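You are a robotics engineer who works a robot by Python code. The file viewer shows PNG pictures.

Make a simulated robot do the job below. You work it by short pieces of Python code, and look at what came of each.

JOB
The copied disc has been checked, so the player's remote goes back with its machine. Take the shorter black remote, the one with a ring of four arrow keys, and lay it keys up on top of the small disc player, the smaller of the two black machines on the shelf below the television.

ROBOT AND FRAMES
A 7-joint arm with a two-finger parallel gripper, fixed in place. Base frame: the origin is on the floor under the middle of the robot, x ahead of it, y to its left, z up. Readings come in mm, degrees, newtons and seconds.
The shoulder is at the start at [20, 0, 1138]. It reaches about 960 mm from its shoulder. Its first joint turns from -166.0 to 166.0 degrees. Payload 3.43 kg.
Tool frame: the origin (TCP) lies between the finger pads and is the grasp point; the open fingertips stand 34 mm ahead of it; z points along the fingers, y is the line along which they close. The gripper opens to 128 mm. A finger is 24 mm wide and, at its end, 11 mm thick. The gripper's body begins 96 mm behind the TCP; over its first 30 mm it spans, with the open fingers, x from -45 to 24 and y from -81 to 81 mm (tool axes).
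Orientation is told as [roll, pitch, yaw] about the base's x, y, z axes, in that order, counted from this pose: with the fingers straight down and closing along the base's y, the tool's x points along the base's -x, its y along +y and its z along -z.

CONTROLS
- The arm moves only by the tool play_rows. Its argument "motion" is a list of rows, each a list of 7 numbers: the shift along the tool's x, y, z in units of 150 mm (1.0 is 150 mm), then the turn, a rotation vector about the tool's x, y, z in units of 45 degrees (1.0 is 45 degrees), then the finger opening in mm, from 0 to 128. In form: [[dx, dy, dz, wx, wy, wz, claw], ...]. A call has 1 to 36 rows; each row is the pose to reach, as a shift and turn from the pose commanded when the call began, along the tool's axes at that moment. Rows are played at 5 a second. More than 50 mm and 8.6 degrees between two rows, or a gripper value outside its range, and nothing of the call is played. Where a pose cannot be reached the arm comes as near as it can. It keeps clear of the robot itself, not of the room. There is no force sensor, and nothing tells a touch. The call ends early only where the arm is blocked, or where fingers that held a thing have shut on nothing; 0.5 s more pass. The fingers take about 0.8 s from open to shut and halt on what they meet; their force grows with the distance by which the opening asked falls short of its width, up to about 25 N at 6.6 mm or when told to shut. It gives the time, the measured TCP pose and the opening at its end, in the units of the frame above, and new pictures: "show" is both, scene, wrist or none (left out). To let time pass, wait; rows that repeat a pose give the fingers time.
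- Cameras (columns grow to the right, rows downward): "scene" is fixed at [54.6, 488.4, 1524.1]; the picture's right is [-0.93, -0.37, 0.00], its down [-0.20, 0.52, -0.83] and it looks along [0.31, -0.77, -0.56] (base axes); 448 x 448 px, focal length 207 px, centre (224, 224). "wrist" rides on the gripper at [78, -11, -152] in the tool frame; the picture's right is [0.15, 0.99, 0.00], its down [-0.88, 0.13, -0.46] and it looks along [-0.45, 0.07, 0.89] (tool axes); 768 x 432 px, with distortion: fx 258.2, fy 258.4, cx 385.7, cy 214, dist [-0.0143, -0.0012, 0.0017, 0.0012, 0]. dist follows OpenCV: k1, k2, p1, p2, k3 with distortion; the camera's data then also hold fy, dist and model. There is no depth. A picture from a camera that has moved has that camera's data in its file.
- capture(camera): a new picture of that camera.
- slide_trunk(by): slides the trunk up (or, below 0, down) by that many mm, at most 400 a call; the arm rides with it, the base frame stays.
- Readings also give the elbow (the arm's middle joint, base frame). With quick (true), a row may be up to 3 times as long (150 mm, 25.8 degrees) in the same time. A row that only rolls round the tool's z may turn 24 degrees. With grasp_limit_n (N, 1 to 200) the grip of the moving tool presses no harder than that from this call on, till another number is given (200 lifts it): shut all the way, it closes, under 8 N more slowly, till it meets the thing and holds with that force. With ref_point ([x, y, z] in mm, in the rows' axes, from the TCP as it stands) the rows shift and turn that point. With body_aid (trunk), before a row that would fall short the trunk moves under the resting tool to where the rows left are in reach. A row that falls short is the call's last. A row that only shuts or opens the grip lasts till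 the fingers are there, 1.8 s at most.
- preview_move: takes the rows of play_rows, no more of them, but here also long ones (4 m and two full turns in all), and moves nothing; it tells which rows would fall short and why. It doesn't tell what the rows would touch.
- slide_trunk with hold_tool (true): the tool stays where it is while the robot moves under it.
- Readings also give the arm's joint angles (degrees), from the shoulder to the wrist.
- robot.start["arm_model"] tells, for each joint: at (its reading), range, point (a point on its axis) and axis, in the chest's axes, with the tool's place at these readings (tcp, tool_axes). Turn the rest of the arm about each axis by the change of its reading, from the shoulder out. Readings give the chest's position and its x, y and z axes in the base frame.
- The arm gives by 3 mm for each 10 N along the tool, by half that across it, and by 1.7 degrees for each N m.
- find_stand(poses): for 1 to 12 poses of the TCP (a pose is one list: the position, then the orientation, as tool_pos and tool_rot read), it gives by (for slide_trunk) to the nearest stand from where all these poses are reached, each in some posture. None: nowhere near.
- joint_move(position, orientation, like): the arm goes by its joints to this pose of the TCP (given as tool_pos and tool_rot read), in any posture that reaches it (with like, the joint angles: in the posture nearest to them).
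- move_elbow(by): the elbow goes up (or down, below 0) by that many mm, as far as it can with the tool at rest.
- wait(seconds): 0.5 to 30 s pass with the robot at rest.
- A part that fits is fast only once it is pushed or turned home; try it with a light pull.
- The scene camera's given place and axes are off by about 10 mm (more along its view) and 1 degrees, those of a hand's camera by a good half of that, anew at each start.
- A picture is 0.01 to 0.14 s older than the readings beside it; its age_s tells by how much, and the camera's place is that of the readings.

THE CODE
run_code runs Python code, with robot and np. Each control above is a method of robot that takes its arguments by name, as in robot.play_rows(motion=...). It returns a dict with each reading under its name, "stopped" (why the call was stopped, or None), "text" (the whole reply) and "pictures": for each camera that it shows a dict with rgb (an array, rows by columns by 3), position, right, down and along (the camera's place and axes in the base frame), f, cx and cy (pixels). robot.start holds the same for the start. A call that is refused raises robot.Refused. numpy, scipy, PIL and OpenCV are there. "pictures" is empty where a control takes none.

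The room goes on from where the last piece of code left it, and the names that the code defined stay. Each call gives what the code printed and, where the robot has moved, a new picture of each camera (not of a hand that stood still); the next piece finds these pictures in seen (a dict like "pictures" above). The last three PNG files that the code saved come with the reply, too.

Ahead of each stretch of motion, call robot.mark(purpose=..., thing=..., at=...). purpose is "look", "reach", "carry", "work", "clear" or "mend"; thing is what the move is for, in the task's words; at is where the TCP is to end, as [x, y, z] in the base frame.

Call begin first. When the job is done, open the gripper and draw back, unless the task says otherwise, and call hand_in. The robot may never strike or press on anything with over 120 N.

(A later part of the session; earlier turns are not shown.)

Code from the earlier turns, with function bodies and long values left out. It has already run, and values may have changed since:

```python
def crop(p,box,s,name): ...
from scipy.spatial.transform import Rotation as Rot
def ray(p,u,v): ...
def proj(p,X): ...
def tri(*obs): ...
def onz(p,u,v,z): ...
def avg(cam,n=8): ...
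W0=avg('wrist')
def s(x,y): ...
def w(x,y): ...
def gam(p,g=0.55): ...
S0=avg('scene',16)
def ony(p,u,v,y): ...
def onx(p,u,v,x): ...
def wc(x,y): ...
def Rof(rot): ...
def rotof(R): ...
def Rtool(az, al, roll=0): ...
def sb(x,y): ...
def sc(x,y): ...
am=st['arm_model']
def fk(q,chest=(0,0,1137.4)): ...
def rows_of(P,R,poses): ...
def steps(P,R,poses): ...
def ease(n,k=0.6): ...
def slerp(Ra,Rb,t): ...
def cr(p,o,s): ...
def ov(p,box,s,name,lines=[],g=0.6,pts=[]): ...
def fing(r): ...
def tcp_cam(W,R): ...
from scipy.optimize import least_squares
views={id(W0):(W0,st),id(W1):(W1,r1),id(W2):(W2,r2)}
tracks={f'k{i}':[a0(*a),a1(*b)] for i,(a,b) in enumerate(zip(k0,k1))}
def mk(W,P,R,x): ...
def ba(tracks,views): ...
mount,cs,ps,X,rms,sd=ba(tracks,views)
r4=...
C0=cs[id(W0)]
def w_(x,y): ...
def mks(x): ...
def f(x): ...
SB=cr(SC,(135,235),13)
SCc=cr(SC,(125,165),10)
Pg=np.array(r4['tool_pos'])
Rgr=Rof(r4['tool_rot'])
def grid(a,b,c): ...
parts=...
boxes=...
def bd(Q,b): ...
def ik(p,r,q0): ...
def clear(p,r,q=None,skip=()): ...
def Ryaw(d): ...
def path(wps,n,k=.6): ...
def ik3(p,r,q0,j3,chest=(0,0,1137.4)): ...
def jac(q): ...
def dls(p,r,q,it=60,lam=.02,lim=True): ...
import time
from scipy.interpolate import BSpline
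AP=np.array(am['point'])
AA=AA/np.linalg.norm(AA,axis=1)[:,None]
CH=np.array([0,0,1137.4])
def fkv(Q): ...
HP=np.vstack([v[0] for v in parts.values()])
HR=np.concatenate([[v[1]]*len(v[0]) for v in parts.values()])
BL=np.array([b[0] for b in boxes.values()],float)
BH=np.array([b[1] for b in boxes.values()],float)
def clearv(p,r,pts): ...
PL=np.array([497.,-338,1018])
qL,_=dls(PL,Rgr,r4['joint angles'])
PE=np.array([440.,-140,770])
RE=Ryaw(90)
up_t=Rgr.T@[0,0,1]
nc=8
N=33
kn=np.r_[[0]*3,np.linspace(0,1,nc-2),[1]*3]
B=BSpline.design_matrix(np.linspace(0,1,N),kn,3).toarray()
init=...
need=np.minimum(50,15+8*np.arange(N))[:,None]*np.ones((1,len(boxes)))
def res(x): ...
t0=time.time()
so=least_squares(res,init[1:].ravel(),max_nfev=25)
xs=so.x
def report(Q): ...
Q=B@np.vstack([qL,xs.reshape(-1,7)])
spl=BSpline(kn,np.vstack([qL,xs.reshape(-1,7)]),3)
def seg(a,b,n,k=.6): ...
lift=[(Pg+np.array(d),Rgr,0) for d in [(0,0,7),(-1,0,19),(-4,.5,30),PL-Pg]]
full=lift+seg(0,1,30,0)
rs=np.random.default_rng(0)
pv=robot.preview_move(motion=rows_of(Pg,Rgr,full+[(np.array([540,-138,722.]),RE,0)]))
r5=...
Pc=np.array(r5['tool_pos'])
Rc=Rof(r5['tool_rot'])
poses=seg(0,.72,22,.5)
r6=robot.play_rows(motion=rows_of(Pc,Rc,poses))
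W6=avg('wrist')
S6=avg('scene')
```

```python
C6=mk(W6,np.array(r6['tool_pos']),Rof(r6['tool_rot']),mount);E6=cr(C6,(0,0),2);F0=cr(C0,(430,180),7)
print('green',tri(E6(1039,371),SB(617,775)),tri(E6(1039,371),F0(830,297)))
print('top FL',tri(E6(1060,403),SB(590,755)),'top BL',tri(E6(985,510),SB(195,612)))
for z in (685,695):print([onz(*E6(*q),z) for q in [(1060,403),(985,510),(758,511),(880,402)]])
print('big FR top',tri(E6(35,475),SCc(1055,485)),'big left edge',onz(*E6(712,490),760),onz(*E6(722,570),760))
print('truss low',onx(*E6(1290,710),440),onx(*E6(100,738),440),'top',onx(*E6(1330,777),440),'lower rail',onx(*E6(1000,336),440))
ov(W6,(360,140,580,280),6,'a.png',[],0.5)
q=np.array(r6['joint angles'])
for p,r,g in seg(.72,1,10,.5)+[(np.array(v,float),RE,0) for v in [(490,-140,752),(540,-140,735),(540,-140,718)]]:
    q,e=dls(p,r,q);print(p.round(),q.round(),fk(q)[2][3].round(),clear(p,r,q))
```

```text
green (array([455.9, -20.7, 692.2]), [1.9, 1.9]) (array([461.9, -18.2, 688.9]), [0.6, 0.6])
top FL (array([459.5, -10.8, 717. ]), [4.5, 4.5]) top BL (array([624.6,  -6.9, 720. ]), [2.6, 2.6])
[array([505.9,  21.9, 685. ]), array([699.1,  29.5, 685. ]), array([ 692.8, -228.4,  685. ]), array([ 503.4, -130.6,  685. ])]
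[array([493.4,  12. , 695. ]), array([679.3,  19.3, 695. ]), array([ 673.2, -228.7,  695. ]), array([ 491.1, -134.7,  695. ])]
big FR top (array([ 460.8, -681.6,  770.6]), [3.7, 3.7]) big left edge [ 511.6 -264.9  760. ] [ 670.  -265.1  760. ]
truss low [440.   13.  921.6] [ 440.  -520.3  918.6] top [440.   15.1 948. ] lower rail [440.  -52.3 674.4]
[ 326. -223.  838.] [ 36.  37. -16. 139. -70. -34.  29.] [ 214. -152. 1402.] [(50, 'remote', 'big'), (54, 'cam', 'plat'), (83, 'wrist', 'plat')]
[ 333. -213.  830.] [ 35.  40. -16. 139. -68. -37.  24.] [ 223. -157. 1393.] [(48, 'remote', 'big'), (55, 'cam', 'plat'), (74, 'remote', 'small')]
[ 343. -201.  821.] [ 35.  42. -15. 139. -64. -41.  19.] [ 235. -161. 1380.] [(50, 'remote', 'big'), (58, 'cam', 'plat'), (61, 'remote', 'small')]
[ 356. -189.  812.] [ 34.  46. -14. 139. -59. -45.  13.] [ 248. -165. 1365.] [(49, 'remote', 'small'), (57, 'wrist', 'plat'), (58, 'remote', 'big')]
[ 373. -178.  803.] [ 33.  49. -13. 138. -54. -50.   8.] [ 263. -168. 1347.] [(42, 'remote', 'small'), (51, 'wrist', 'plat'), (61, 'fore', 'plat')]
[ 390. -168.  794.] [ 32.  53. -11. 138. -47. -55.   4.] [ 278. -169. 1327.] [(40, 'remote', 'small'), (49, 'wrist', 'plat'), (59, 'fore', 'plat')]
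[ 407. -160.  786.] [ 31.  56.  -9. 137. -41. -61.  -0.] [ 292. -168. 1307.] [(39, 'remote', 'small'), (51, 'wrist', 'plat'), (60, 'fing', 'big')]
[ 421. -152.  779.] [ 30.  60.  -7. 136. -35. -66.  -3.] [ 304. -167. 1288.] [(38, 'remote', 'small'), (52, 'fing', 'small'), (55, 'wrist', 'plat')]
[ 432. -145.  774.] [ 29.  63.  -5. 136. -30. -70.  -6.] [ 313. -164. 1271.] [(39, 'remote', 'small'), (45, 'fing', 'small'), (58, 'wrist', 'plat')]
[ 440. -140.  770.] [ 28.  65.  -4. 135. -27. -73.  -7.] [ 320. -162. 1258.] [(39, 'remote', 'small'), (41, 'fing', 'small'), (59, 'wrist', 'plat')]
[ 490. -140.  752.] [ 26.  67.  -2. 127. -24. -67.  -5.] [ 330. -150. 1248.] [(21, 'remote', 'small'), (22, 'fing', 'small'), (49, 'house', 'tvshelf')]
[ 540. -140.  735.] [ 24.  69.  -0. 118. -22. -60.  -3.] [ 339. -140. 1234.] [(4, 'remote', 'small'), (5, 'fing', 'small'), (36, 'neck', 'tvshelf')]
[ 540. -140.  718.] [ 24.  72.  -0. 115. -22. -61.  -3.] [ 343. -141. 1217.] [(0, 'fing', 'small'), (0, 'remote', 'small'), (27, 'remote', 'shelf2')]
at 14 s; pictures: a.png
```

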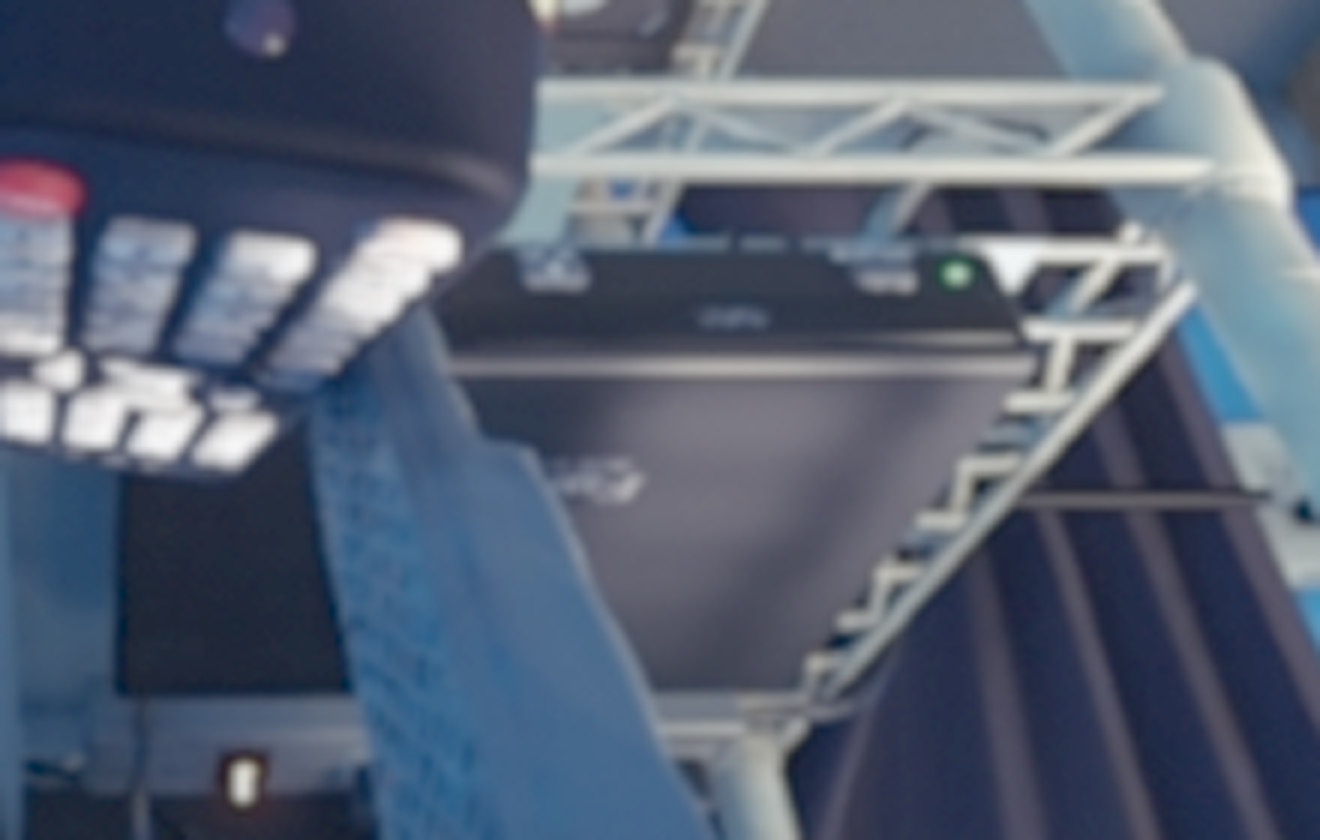

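```python
boxes.update(small=((455,-235,670),(635,-5,722)),shelf2=((436,-840,640),(800,70,680)),tvshelf=((436,-840,914),(800,70,951)),big=((452,-690,670),(760,-260,773)),post=((425,28,0),(460,70,1560)))
Pc=np.array(r6['tool_pos']);Rc=Rof(r6['tool_rot'])
PE=np.array([435.,-122,780]);C=np.array([335.,-160,812])
poses=[((1-t)**2*Pc+2*t*(1-t)*C+t*t*PE,slerp(Rc,RE,t**1.1),0) for t in ease(11)]
q=np.array(r6['joint angles'])
for p,r,g in poses+[(np.array(v,float),RE,0) for v in [(480,-120,772),(526,-120,761),(526,-120,749)]]:
    q,e=dls(p,r,q);print(p.round(),q.round(),fk(q)[2][3].round(),clear(p,r,q))
print(steps(Pc,Rc,poses))
print(robot.preview_move(motion=rows_of(Pc,Rc,poses))['text'])
```

```text
[ 322. -224.  843.] [ 36.  36. -17. 140. -68. -34.  28.] [ 210. -149. 1407.] [(45, 'remote', 'big'), (48, 'cam', 'plat'), (69, 'remote', 'small')]
[ 326. -214.  838.] [ 34.  38. -17. 142. -62. -37.  23.] [ 219. -149. 1401.] [(41, 'cam', 'plat'), (43, 'remote', 'big'), (63, 'remote', 'small')]
[ 331. -202.  832.] [ 33.  40. -17. 144. -55. -41.  17.] [ 231. -149. 1391.] [(36, 'cam', 'plat'), (44, 'remote', 'big'), (55, 'remote', 'small')]
[ 339. -188.  824.] [ 31.  43. -16. 145. -49. -47.  11.] [ 247. -149. 1377.] [(35, 'cam', 'plat'), (42, 'wrist', 'plat'), (45, 'remote', 'small')]
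[ 350. -175.  817.] [ 30.  47. -15. 145. -43. -53.   6.] [ 263. -149. 1360.] [(31, 'wrist', 'plat'), (36, 'remote', 'small'), (40, 'cam', 'plat')]
[ 363. -162.  809.] [ 28.  50. -13. 145. -38. -59.   3.] [ 280. -149. 1340.] [(26, 'wrist', 'plat'), (31, 'remote', 'small'), (36, 'fore', 'plat')]
[ 379. -150.  801.] [ 27.  54. -11. 145. -33. -64.  -0.] [ 295. -148. 1320.] [(27, 'wrist', 'plat'), (30, 'remote', 'small'), (37, 'fore', 'plat')]
[ 395. -140.  794.] [ 26.  57.  -9. 143. -30. -69.  -2.] [ 308. -145. 1301.] [(29, 'remote', 'small'), (33, 'wrist', 'plat'), (43, 'fore', 'plat')]
[ 411. -132.  788.] [ 25.  60.  -7. 141. -27. -72.  -4.] [ 318. -142. 1285.] [(28, 'remote', 'small'), (41, 'wrist', 'plat'), (43, 'fing', 'small')]
[ 425. -126.  783.] [ 24.  62.  -6. 139. -25. -74.  -5.] [ 325. -139. 1273.] [(28, 'remote', 'small'), (33, 'fing', 'small'), (49, 'wrist', 'plat')]
[ 435. -122.  780.] [ 23.  64.  -5. 138. -24. -76.  -6.] [ 330. -137. 1264.] [(27, 'remote', 'small'), (28, 'fing', 'small'), (54, 'wrist', 'plat')]
[ 480. -120.  772.] [ 21.  64.  -3. 132. -21. -69.  -4.] [ 334. -124. 1266.] [(19, 'remote', 'small'), (20, 'fing', 'small'), (44, 'house', 'tvshelf')]
[ 526. -120.  761.] [ 20.  65.  -2. 124. -19. -63.  -2.] [ 341. -115. 1259.] [(8, 'remote', 'small'), (9, 'fing', 'small'), (26, 'house', 'tvshelf')]
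[ 526. -120.  749.] [ 20.  67.  -2. 122. -19. -63.  -2.] [ 344. -117. 1247.] [(0, 'fing', 'small'), (0, 'remote', 'small'), (37, 'house', 'tvshelf')]
[20.8  3.5]
every row is in reach
at 14 s; pictures: scene, wrist
```

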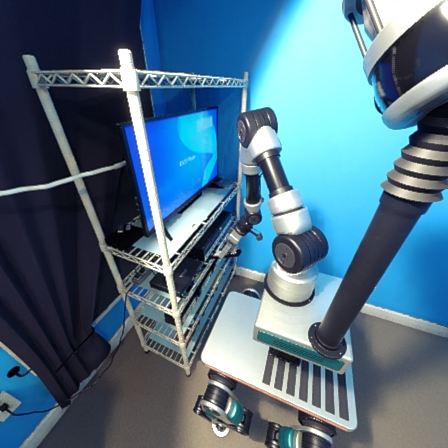

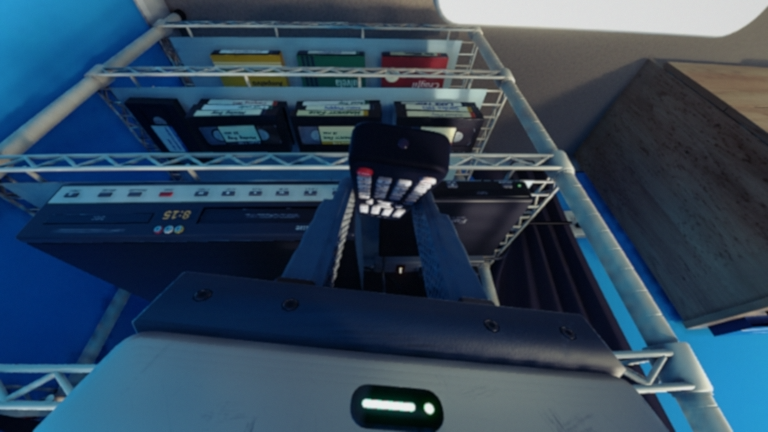

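```python
PE=np.array([452.,-122,779]);C=np.array([358.,-180,818])
poses=[((1-t)**2*Pc+2*t*(1-t)*C+t*t*PE,slerp(Rc,RE,t**1.1),0) for t in ease(11)]
q=np.array(r6['joint angles']);mc=99;m4=0
for p,r,g in poses:
    q,e=dls(p,r,q);mc=min(mc,clear(p,r,q)[0][0]);m4=max(m4,q[3])
print(mc,m4)
if mc>=24 and m4<143.5:
    robot.mark(purpose="carry",thing="shorter black remote",at=[526,-120,749])
    r7=robot.play_rows(motion=rows_of(Pc,Rc,poses));print(r7['text'])
    W7=avg('wrist');S7=avg('scene')
    ov(W7,(180,40,640,260),3,'a.png',[],0.5);crop(gam(S7,.7),(130,200,270,330),8,'b.png')
```

```text
26 142.94130594011307
clock: 17.1
tool_pos: [453.2, -120.4, 778.5]
tool_rot: [-0.8, -54.2, 0.6]
opening: 47.1
joint angles: [20.8, 63.6, -5.5, 135.5, -22.3, -73.7, -3.7]
elbow: [338.0, -125.4, 1266.4]
joints allow a turn about the tool's z of: [300.0, -260.0]
trunk travel left (down, up): [-202.0, 122.0]
chest position: [0.2, -0.7, 1137.2]
chest axes: [[1.0, 0.0, -0.0001], [0.0, 1.0, 0.0], [0.0001, 0.0, 1.0]]
at 17 s; pictures: scene, wrist, a.png, b.png
```

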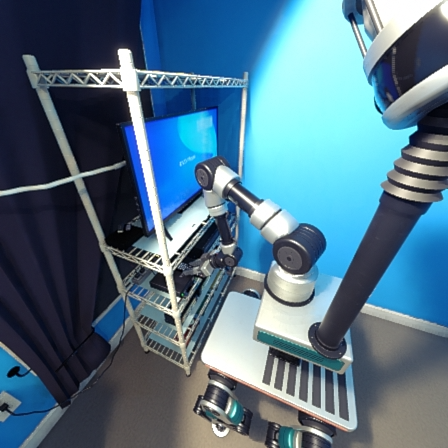

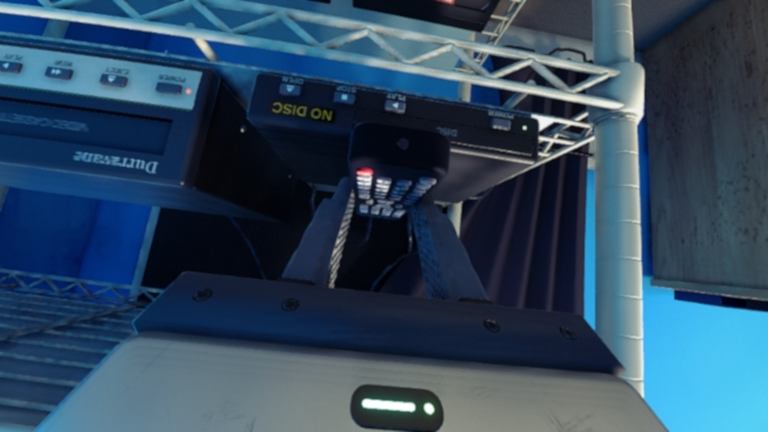

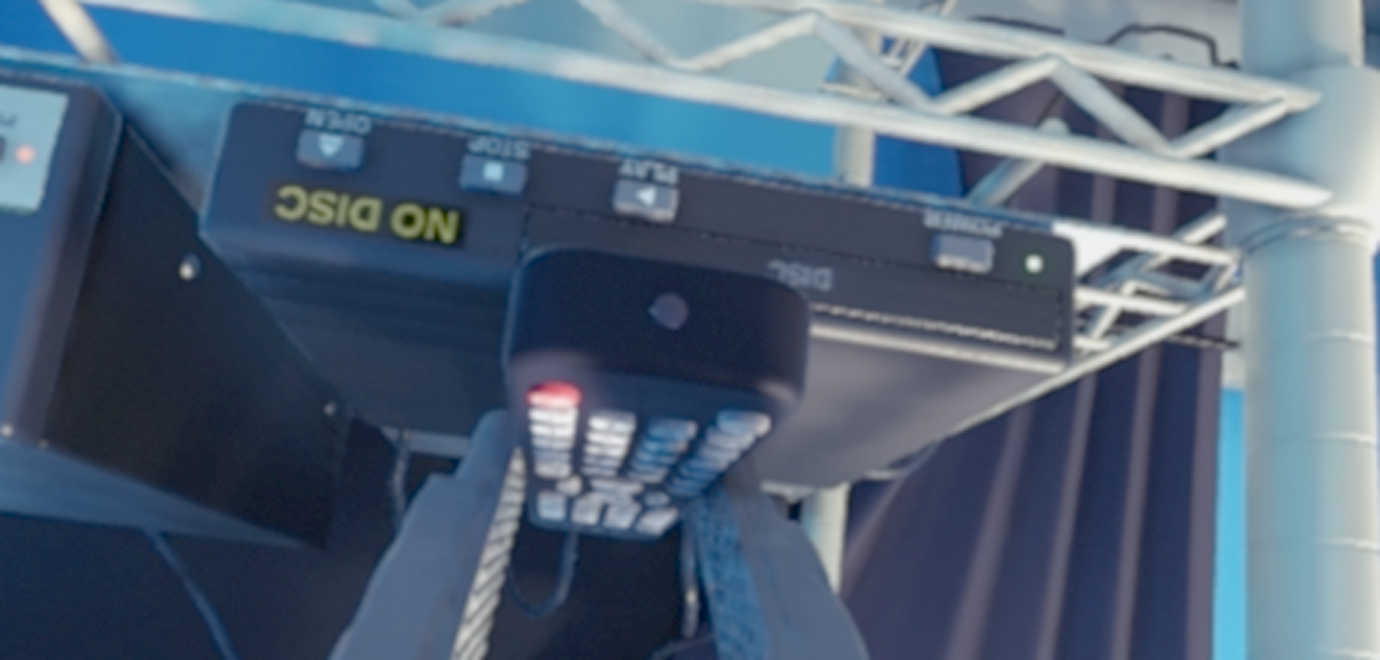

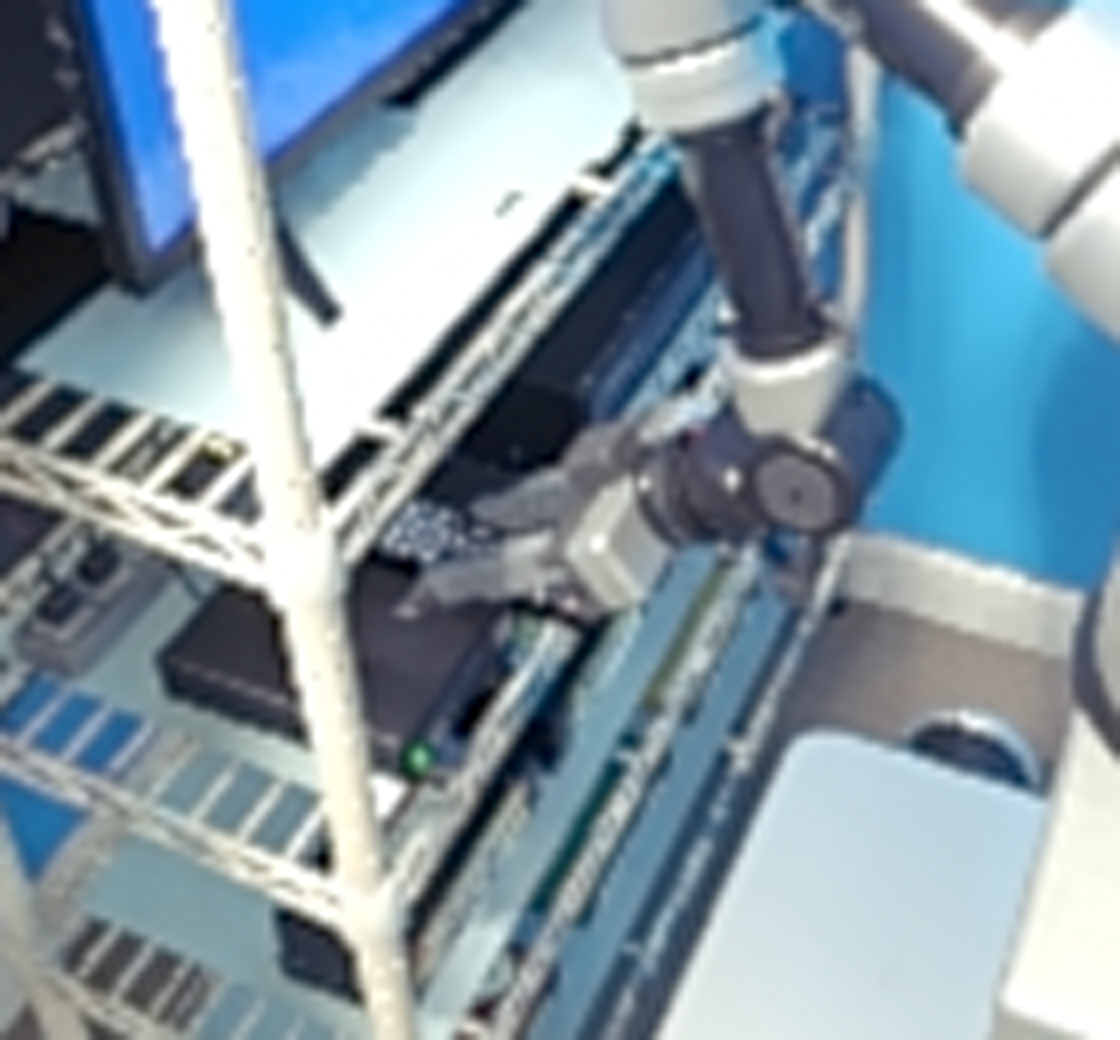

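```python
g6=cr(W6,(360,140),6);g7=cr(W7,(180,40),3);f0=cr(W0,(430,180),7)
views[id(W6)]=(W6,r6);views[id(W7)]=(W7,r7)
tracks.update(green=[g6(957,273),g7(1033,263),f0(830,297)],disc=[g6(733,318),g7(800,276)],play=[g6(557,273),g7(646,198)],power=[g6(885,276),g7(962,254)],
  FL=[g6(1035,368),g7(1062,363)],BL=[g6(803,690),g7(862,480)],BR=[g6(118,693),g7(358,420)],
  t1=[g6(903,98),g7(1056,60)],t2=[g6(1055,160),g7(1178,153)],t3=[g6(808,155),g7(938,110)],t4=[g6(668,98),g7(817,17)])
mount,cs,ps,X,rms,sd=ba(tracks,views)
print(mount.round(2),rms)
nm=list(tracks);sdx=sd[6+6*len(views):].reshape(-1,3)
for k in ['k0','m1','green','disc','play','power','FL','BL','BR','t1','t2','t3','t4']:print(k,X[k],sdx[nm.index(k)].round(1))
print([(p.round(1),rotof(r).round(1)) for p,r in ps.values()][-2:])
C7=cs[id(W7)];G7=cr(C7,(180,40),3)
print('FR',onz(*G7(205,238),X['FL'][2]))
```

```text
[ 3.76  0.33 -1.92 -0.11 -0.49  0.22] 0.4660366256004597
k0 [ 490.2 -284.3  969.6] [0.8 1.4 0.9]
m1 [ 485.1 -538.6  949.2] [1.2 1.5 1.8]
green [459.9 -19.9 692.4] [3.3 2.3 2.3]
disc [460.1 -81.  706.5] [4.  1.6 2.5]
play [ 458.3 -122.3  693.3] [3.5 1.  2.3]
power [459.2 -39.5 693.8] [5.2 2.9 3.4]
FL [472.6  -2.4 712.7] [4.8 3.4 2.7]
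BL [665.7  17.6 704. ] [9.  4.1 3.4]
BR [ 624.1 -229.4  720.5] [5.1 1.6 2.3]
t1 [440.7 -27.9 649.6] [8.2 5.5 7.9]
t2 [455.1  16.4 656.9] [8.3 7.1 7.2]
t3 [449.1 -53.1 662.1] [6.2 3.2 5.3]
t4 [445.1 -87.  645.9] [4.9 1.8 4.6]
[(array([ 321.2, -231.2,  846.7]), array([  6.2, -25.9,  -8.3])), (array([ 452.8, -120.3,  778.3]), array([ -0.9, -54.2,   0.7]))]
FR [ 476.7 -234.6  712.7]
at 17 s; pictures: none, as the robot has not moved
```

```python
C6=cs[id(W6)];G6=cr(C6,(360,140),6)
for x in (459,462,465):print(x,'edge7',onx(*G7(1050,366),x),onx(*G7(815,334),x),'edge6',onx(*G6(1000,374),x),onx(*G6(500,374),x),'bottom7',onx(*G7(1065,237),x),onx(*G7(240,103),x))
for z in (714,718,722):print(z,'back6',onz(*G6(130,694),z),onz(*G6(790,690),z),'back7',onz(*G7(400,428),z),onz(*G7(460,435),z),onz(*G7(800,485),z),'scene',onz(*SB(195,612),z),onz(*SB(865,345),z))
rect=[[(462,-10,719),(628,-10,719),(628,-231,719),(462,-231,719)]]
ov(C7,(230,60,560,230),5,'a.png',rect,.45);ov(C6,(360,160,560,280),7,'b.png',rect,.45)
```

```text
459 edge7 [459.  -14.8 720.3] [459.  -76.3 721.7] edge6 [459.  -21.4 725.5] [ 459.  -141.4  724.5] bottom7 [459.  -12.  684.2] [ 459.  -224.3  684.6]
462 edge7 [462.  -12.9 719. ] [462.  -75.3 720.3] edge6 [462.  -19.1 723.1] [ 462.  -140.4  722.1] bottom7 [462.  -10.  682.2] [ 462.  -225.8  682.7]
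465 edge7 [465.  -11.  717.6] [465.  -74.4 719. ] edge6 [465.  -16.8 720.7] [ 465.  -139.3  719.7] bottom7 [465.   -8.  680.3] [ 465.  -227.4  680.7]
714 back6 [ 639.4 -224.7  714. ] [644.8  -0.9 714. ] back7 [ 654.6 -217.9  714. ] [ 651.7 -188.3  714. ] [656.1 -17.1 714. ] scene [626.1  -8.3 714. ] [ 460.5 -229.7  714. ]
718 back6 [ 631.5 -224.9  718. ] [636.9  -5.  718. ] back7 [ 637.6 -213.9  718. ] [ 634.9 -185.6  718. ] [639.  -22.3 718. ] scene [623.2  -5.8 718. ] [ 458.5 -226.2  718. ]
722 back6 [ 623.6 -225.1  722. ] [628.9  -9.  722. ] back7 [ 620.6 -210.   722. ] [ 618. -183.  722.] [622.  -27.4 722. ] scene [620.3  -3.3 722. ] [ 456.4 -222.6  722. ]
at 17 s; pictures: a.png, b.png
```

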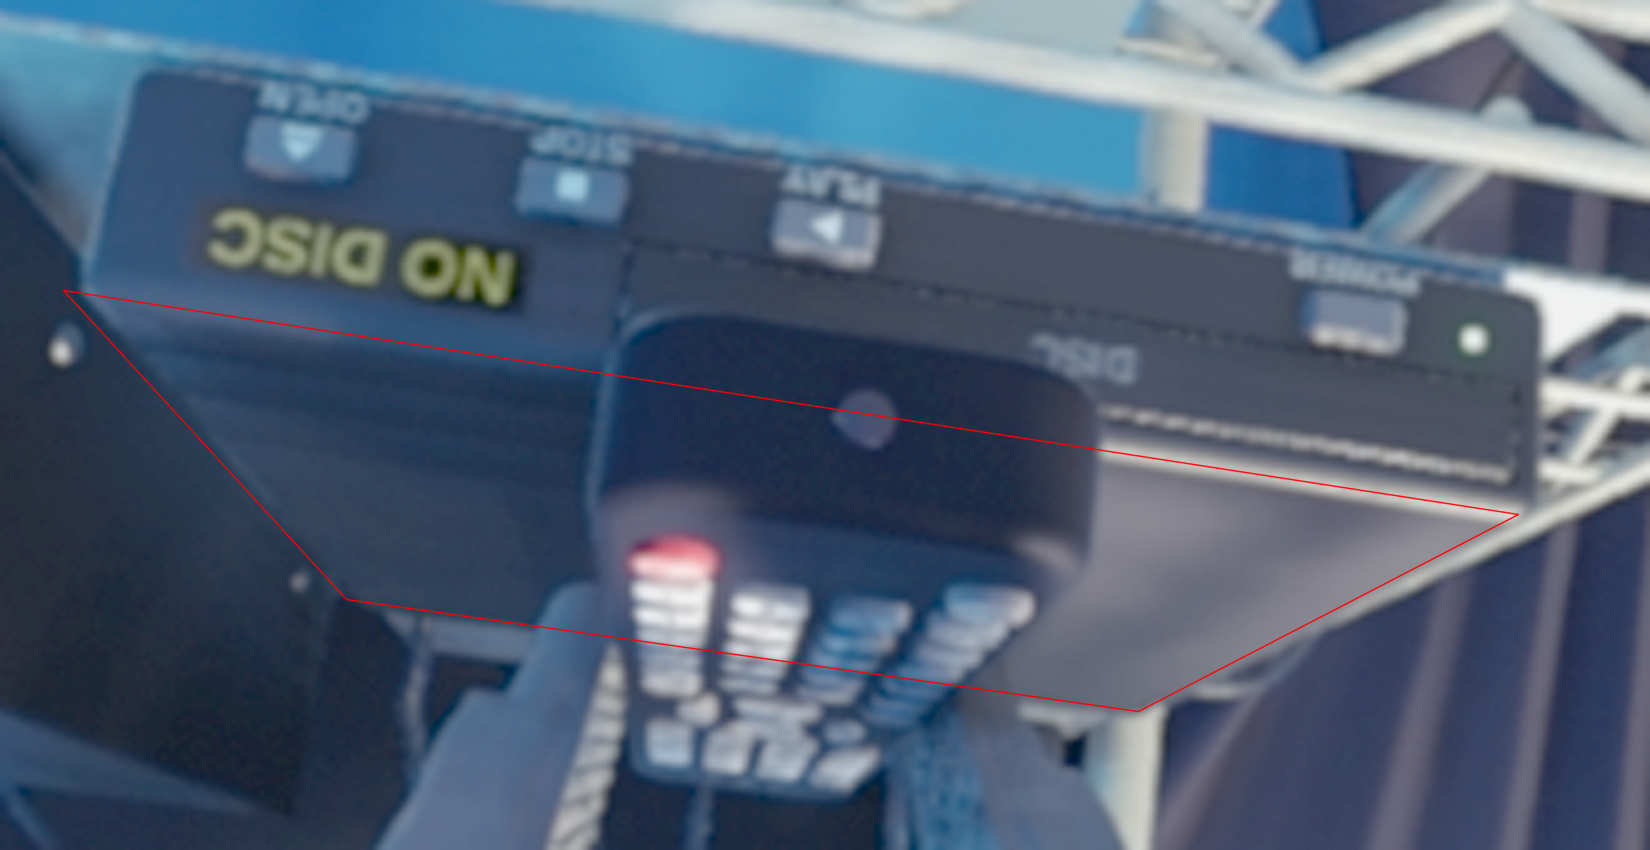

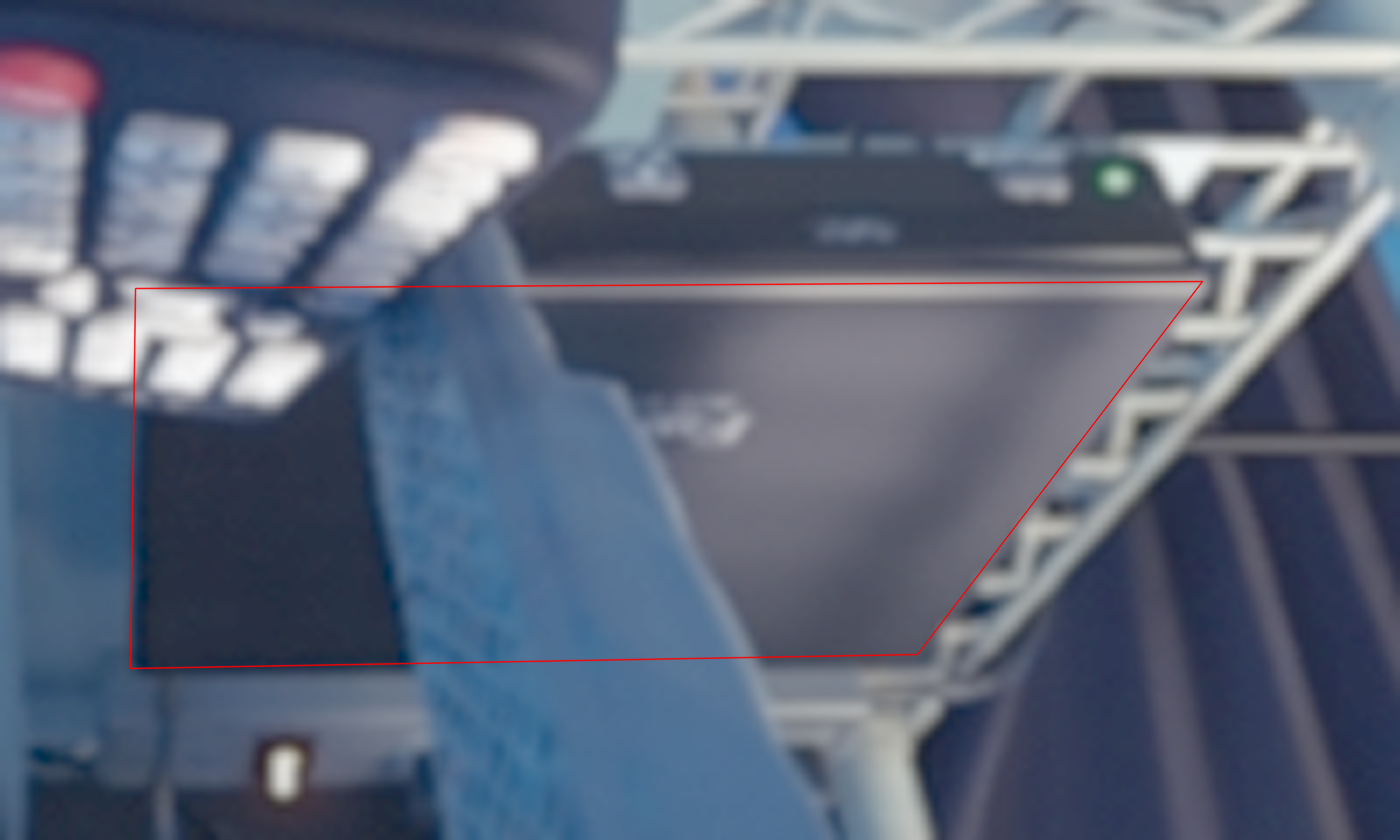

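```python
Pc=np.array(r7['tool_pos']);Rc=Rof(r7['tool_rot'])
P8=np.array([525.,-119,760]);C=np.array([500.,-119,770])
poses=[((1-t)**2*Pc+2*t*(1-t)*C+t*t*P8,slerp(Rc,RE,t),0) for t in ease(7)]
robot.mark(purpose="carry",thing="shorter black remote",at=[527,-119,751])
r8=robot.play_rows(motion=rows_of(Pc,Rc,poses));print(r8['text'])
W8=avg('wrist');S8=avg('scene')
C8=mk(W8,np.array(r8['tool_pos']),Rof(r8['tool_rot']),mount)
rect=[[(462,-10,719.5),(630,-10,719.5),(630,-228,719.5),(462,-228,719.5)]]
ov(C8,(130,10,650,250),3,'a.png',rect,0.45);crop(gam(S8,.7),(130,200,270,330),8,'b.png')
```

```text
clock: 19.0
tool_pos: [523.8, -121.2, 757.2]
tool_rot: [0.0, -54.0, 0.0]
opening: 47.1
joint angles: [18.7, 65.2, -3.0, 123.5, -19.8, -63.0, -0.5]
elbow: [341.7, -113.2, 1259.3]
joints allow a turn about the tool's z of: [290.0, -260.0]
trunk travel left (down, up): [-202.0, 122.0]
chest position: [0.1, -0.7, 1137.2]
chest axes: [[1.0, 0.0, 0.0], [0.0, 1.0, 0.0], [0.0, 0.0, 1.0]]
at 19 s; pictures: scene, wrist, a.png, b.png
```

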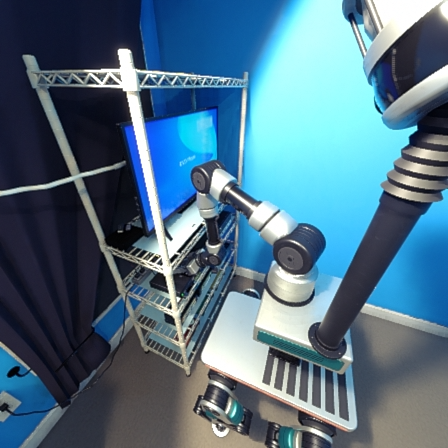

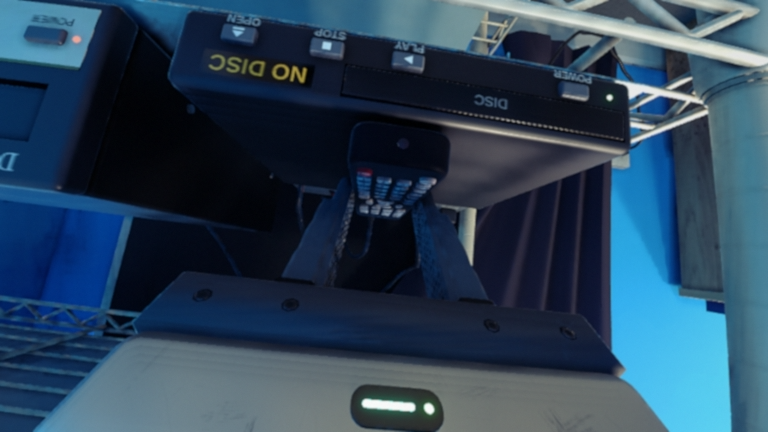

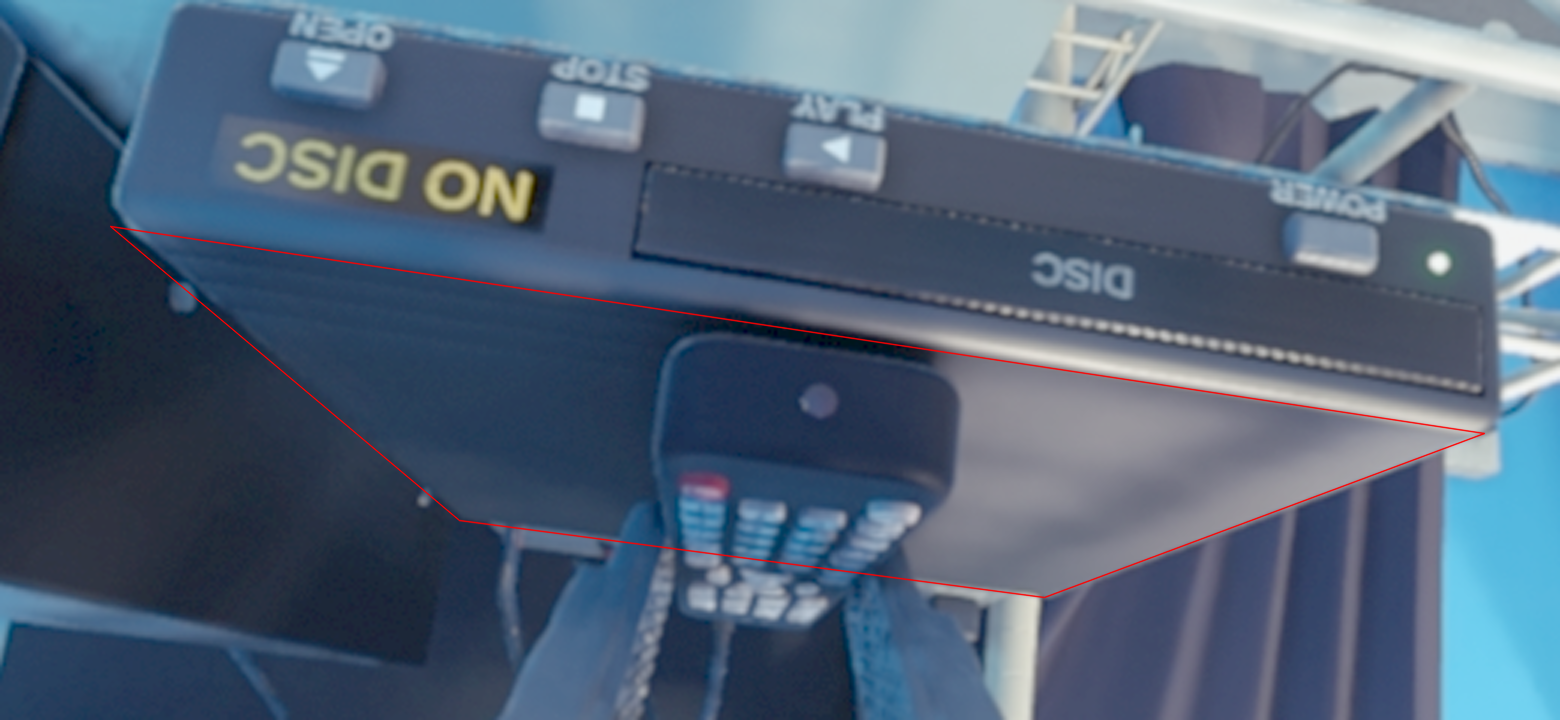

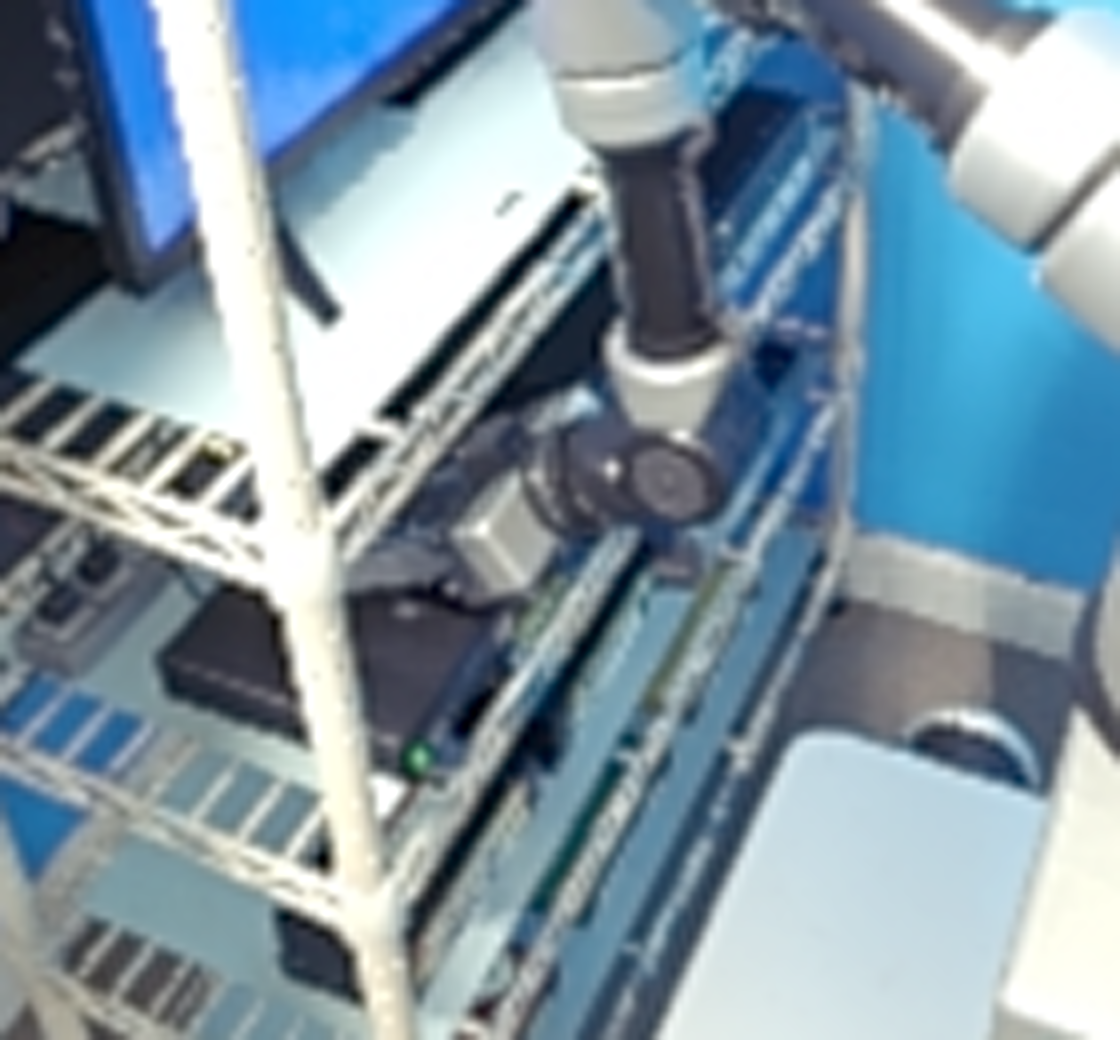

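```python
Pc=np.array(r8['tool_pos']);Rc=Rof(r8['tool_rot'])
P9=np.array([526.3,-120.5,750.4])
poses=[(Pc+(P9-Pc)*np.array([a,a,t]),Rc,0) for a,t in ((.6,.4),(1,.78),(1,1))]
robot.mark(purpose="carry",thing="shorter black remote",at=P9.tolist())
r9=robot.play_rows(motion=rows_of(Pc,Rc,poses));print(r9['text'])
W9=avg('wrist')
C9=mk(W9,np.array(r9['tool_pos']),Rof(r9['tool_rot']),mount)
ov(C9,(130,10,650,250),3,'a.png',rect,0.45);ov(C9,(290,100,490,260),6,'b.png',[],0.45)
```

```text
clock: 20.0
tool_pos: [527.3, -120.3, 751.5]
tool_rot: [-0.3, -54.3, 0.1]
opening: 47.1
joint angles: [18.6, 66.3, -2.8, 122.5, -19.5, -63.4, -0.7]
elbow: [345.7, -111.5, 1248.7]
joints allow a turn about the tool's z of: [290.0, -260.0]
trunk travel left (down, up): [-202.0, 122.0]
chest position: [-0.1, -0.6, 1137.3]
chest axes: [[1.0, 0.0, 0.0002], [0.0, 1.0, -0.0001], [-0.0002, 0.0001, 1.0]]
at 20 s; pictures: scene, wrist, a.png, b.png
```

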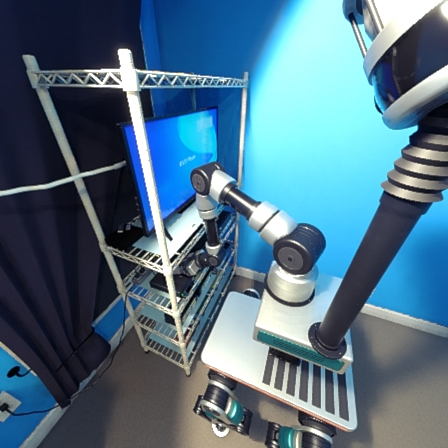

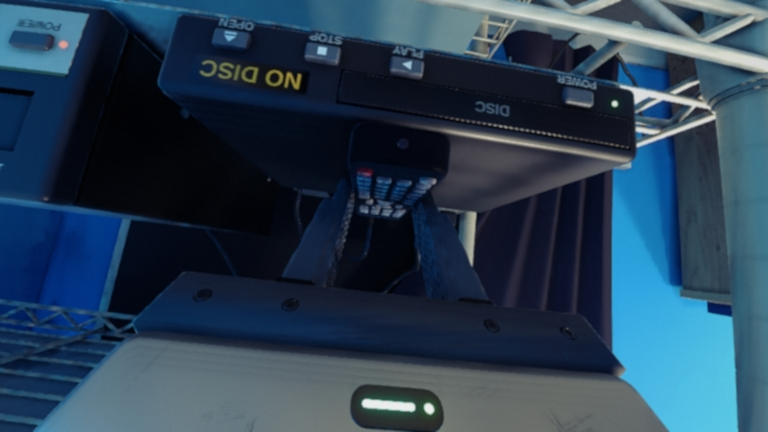

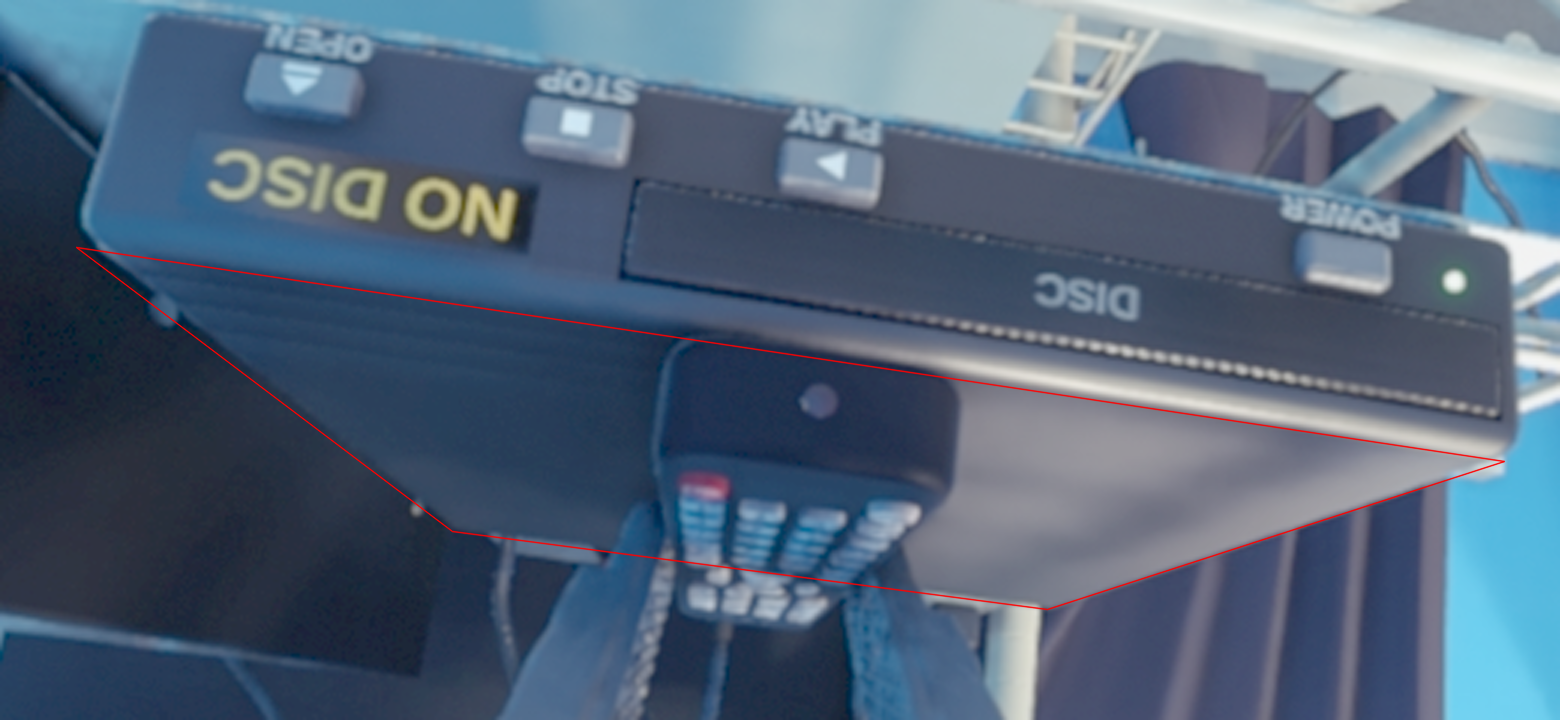

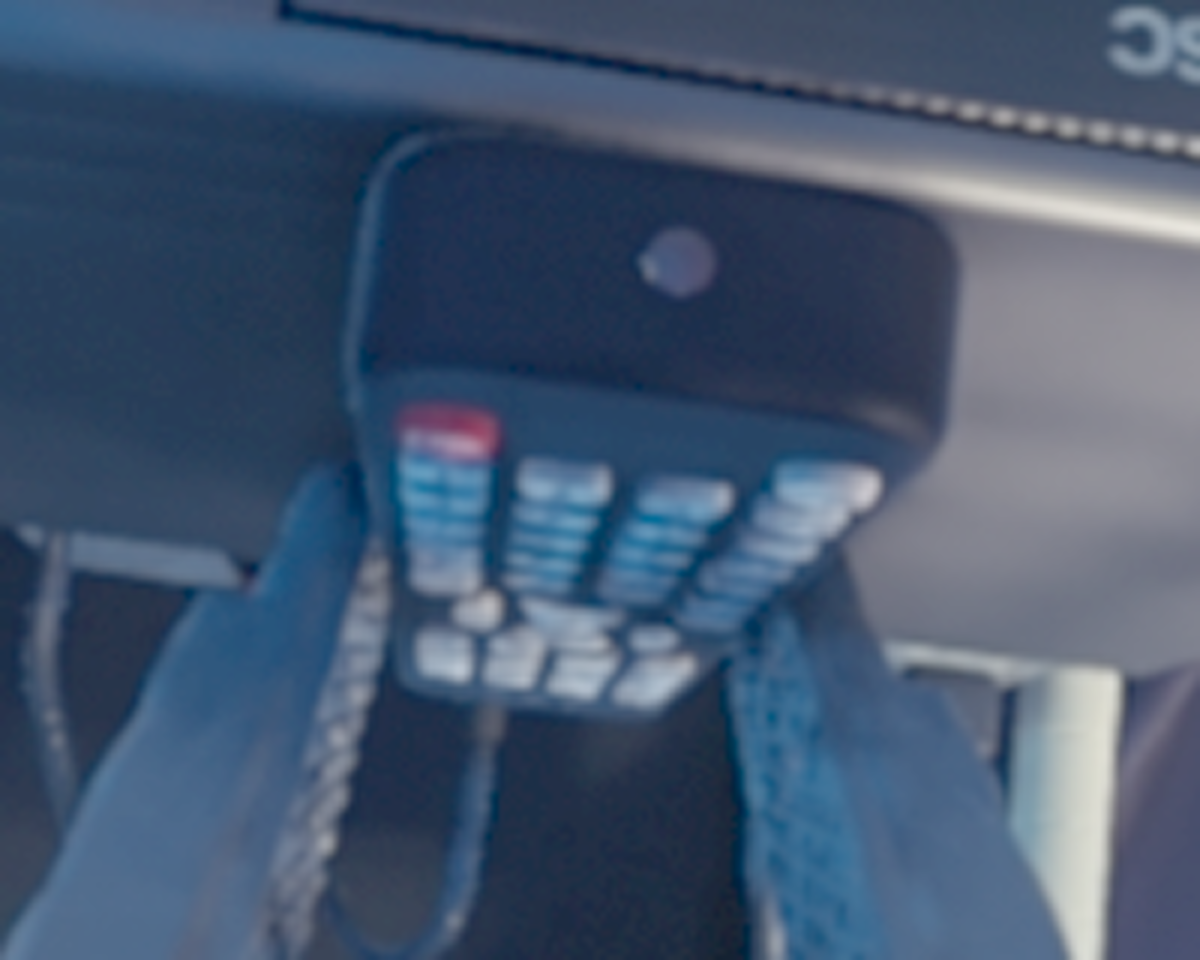

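```python
Pc=np.array(r9['tool_pos']);Rc=Rof(r9['tool_rot'])
pp=path([(*Pc,0),(500,-120,763,0),(452,-124,779,1.5),(405,-148,797,8),(370,-178,815,15)],12)
poses=[(Pc,Rc,80)]+[(v[:3],Rot.from_euler('y',v[3],degrees=True).as_matrix()@Rc,80) for v in pp]
parts.pop('remote',None);parts['fing']=(grid((-12,12,2),(-62,62,3),(-96,34,6)),0)
q=np.array(r9['joint angles']);mc=(99,);m4=0
for p,r,g in poses:
    q,e=dls(p,r,q);mc=min(mc,clear(p,r,q,[('fing','small')])[0]);m4=max(m4,q[3])
print(mc,m4,steps(Pc,Rc,poses))
if mc[0]>=24 and m4<144:
    robot.mark(purpose="clear",thing="shorter black remote",at=[370,-178,815])
    r10=robot.play_rows(motion=rows_of(Pc,Rc,poses));print(r10['text'])
    W10=avg('wrist');S10=avg('scene',16)
    ov(W10,(230,100,620,310),4,'a.png',[],0.45)
    crop(np.hstack([gam(S0,.7)[165:320,100:245],gam(S10,.7)[165:320,100:245]]),(0,0,290,155),6,'b.png')
```

```text
(35, 'house', 'tvshelf') 143.60211994860515 [20.1  2.5]
clock: 23.4
tool_pos: [369.0, -176.1, 814.7]
tool_rot: [-0.1, -39.3, 0.0]
opening: 80.2
joint angles: [25.9, 48.0, -16.0, 143.8, -40.2, -54.8, 3.5]
elbow: [275.2, -135.6, 1354.0]
joints allow a turn about the tool's z of: [320.0, -250.0]
trunk travel left (down, up): [-202.0, 122.0]
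chest position: [0.1, -0.7, 1136.9]
chest axes: [[1.0, 0.0, 0.0], [0.0, 1.0, 0.0], [0.0, 0.0, 1.0]]
at 23 s; pictures: scene, wrist, a.png, b.png
```

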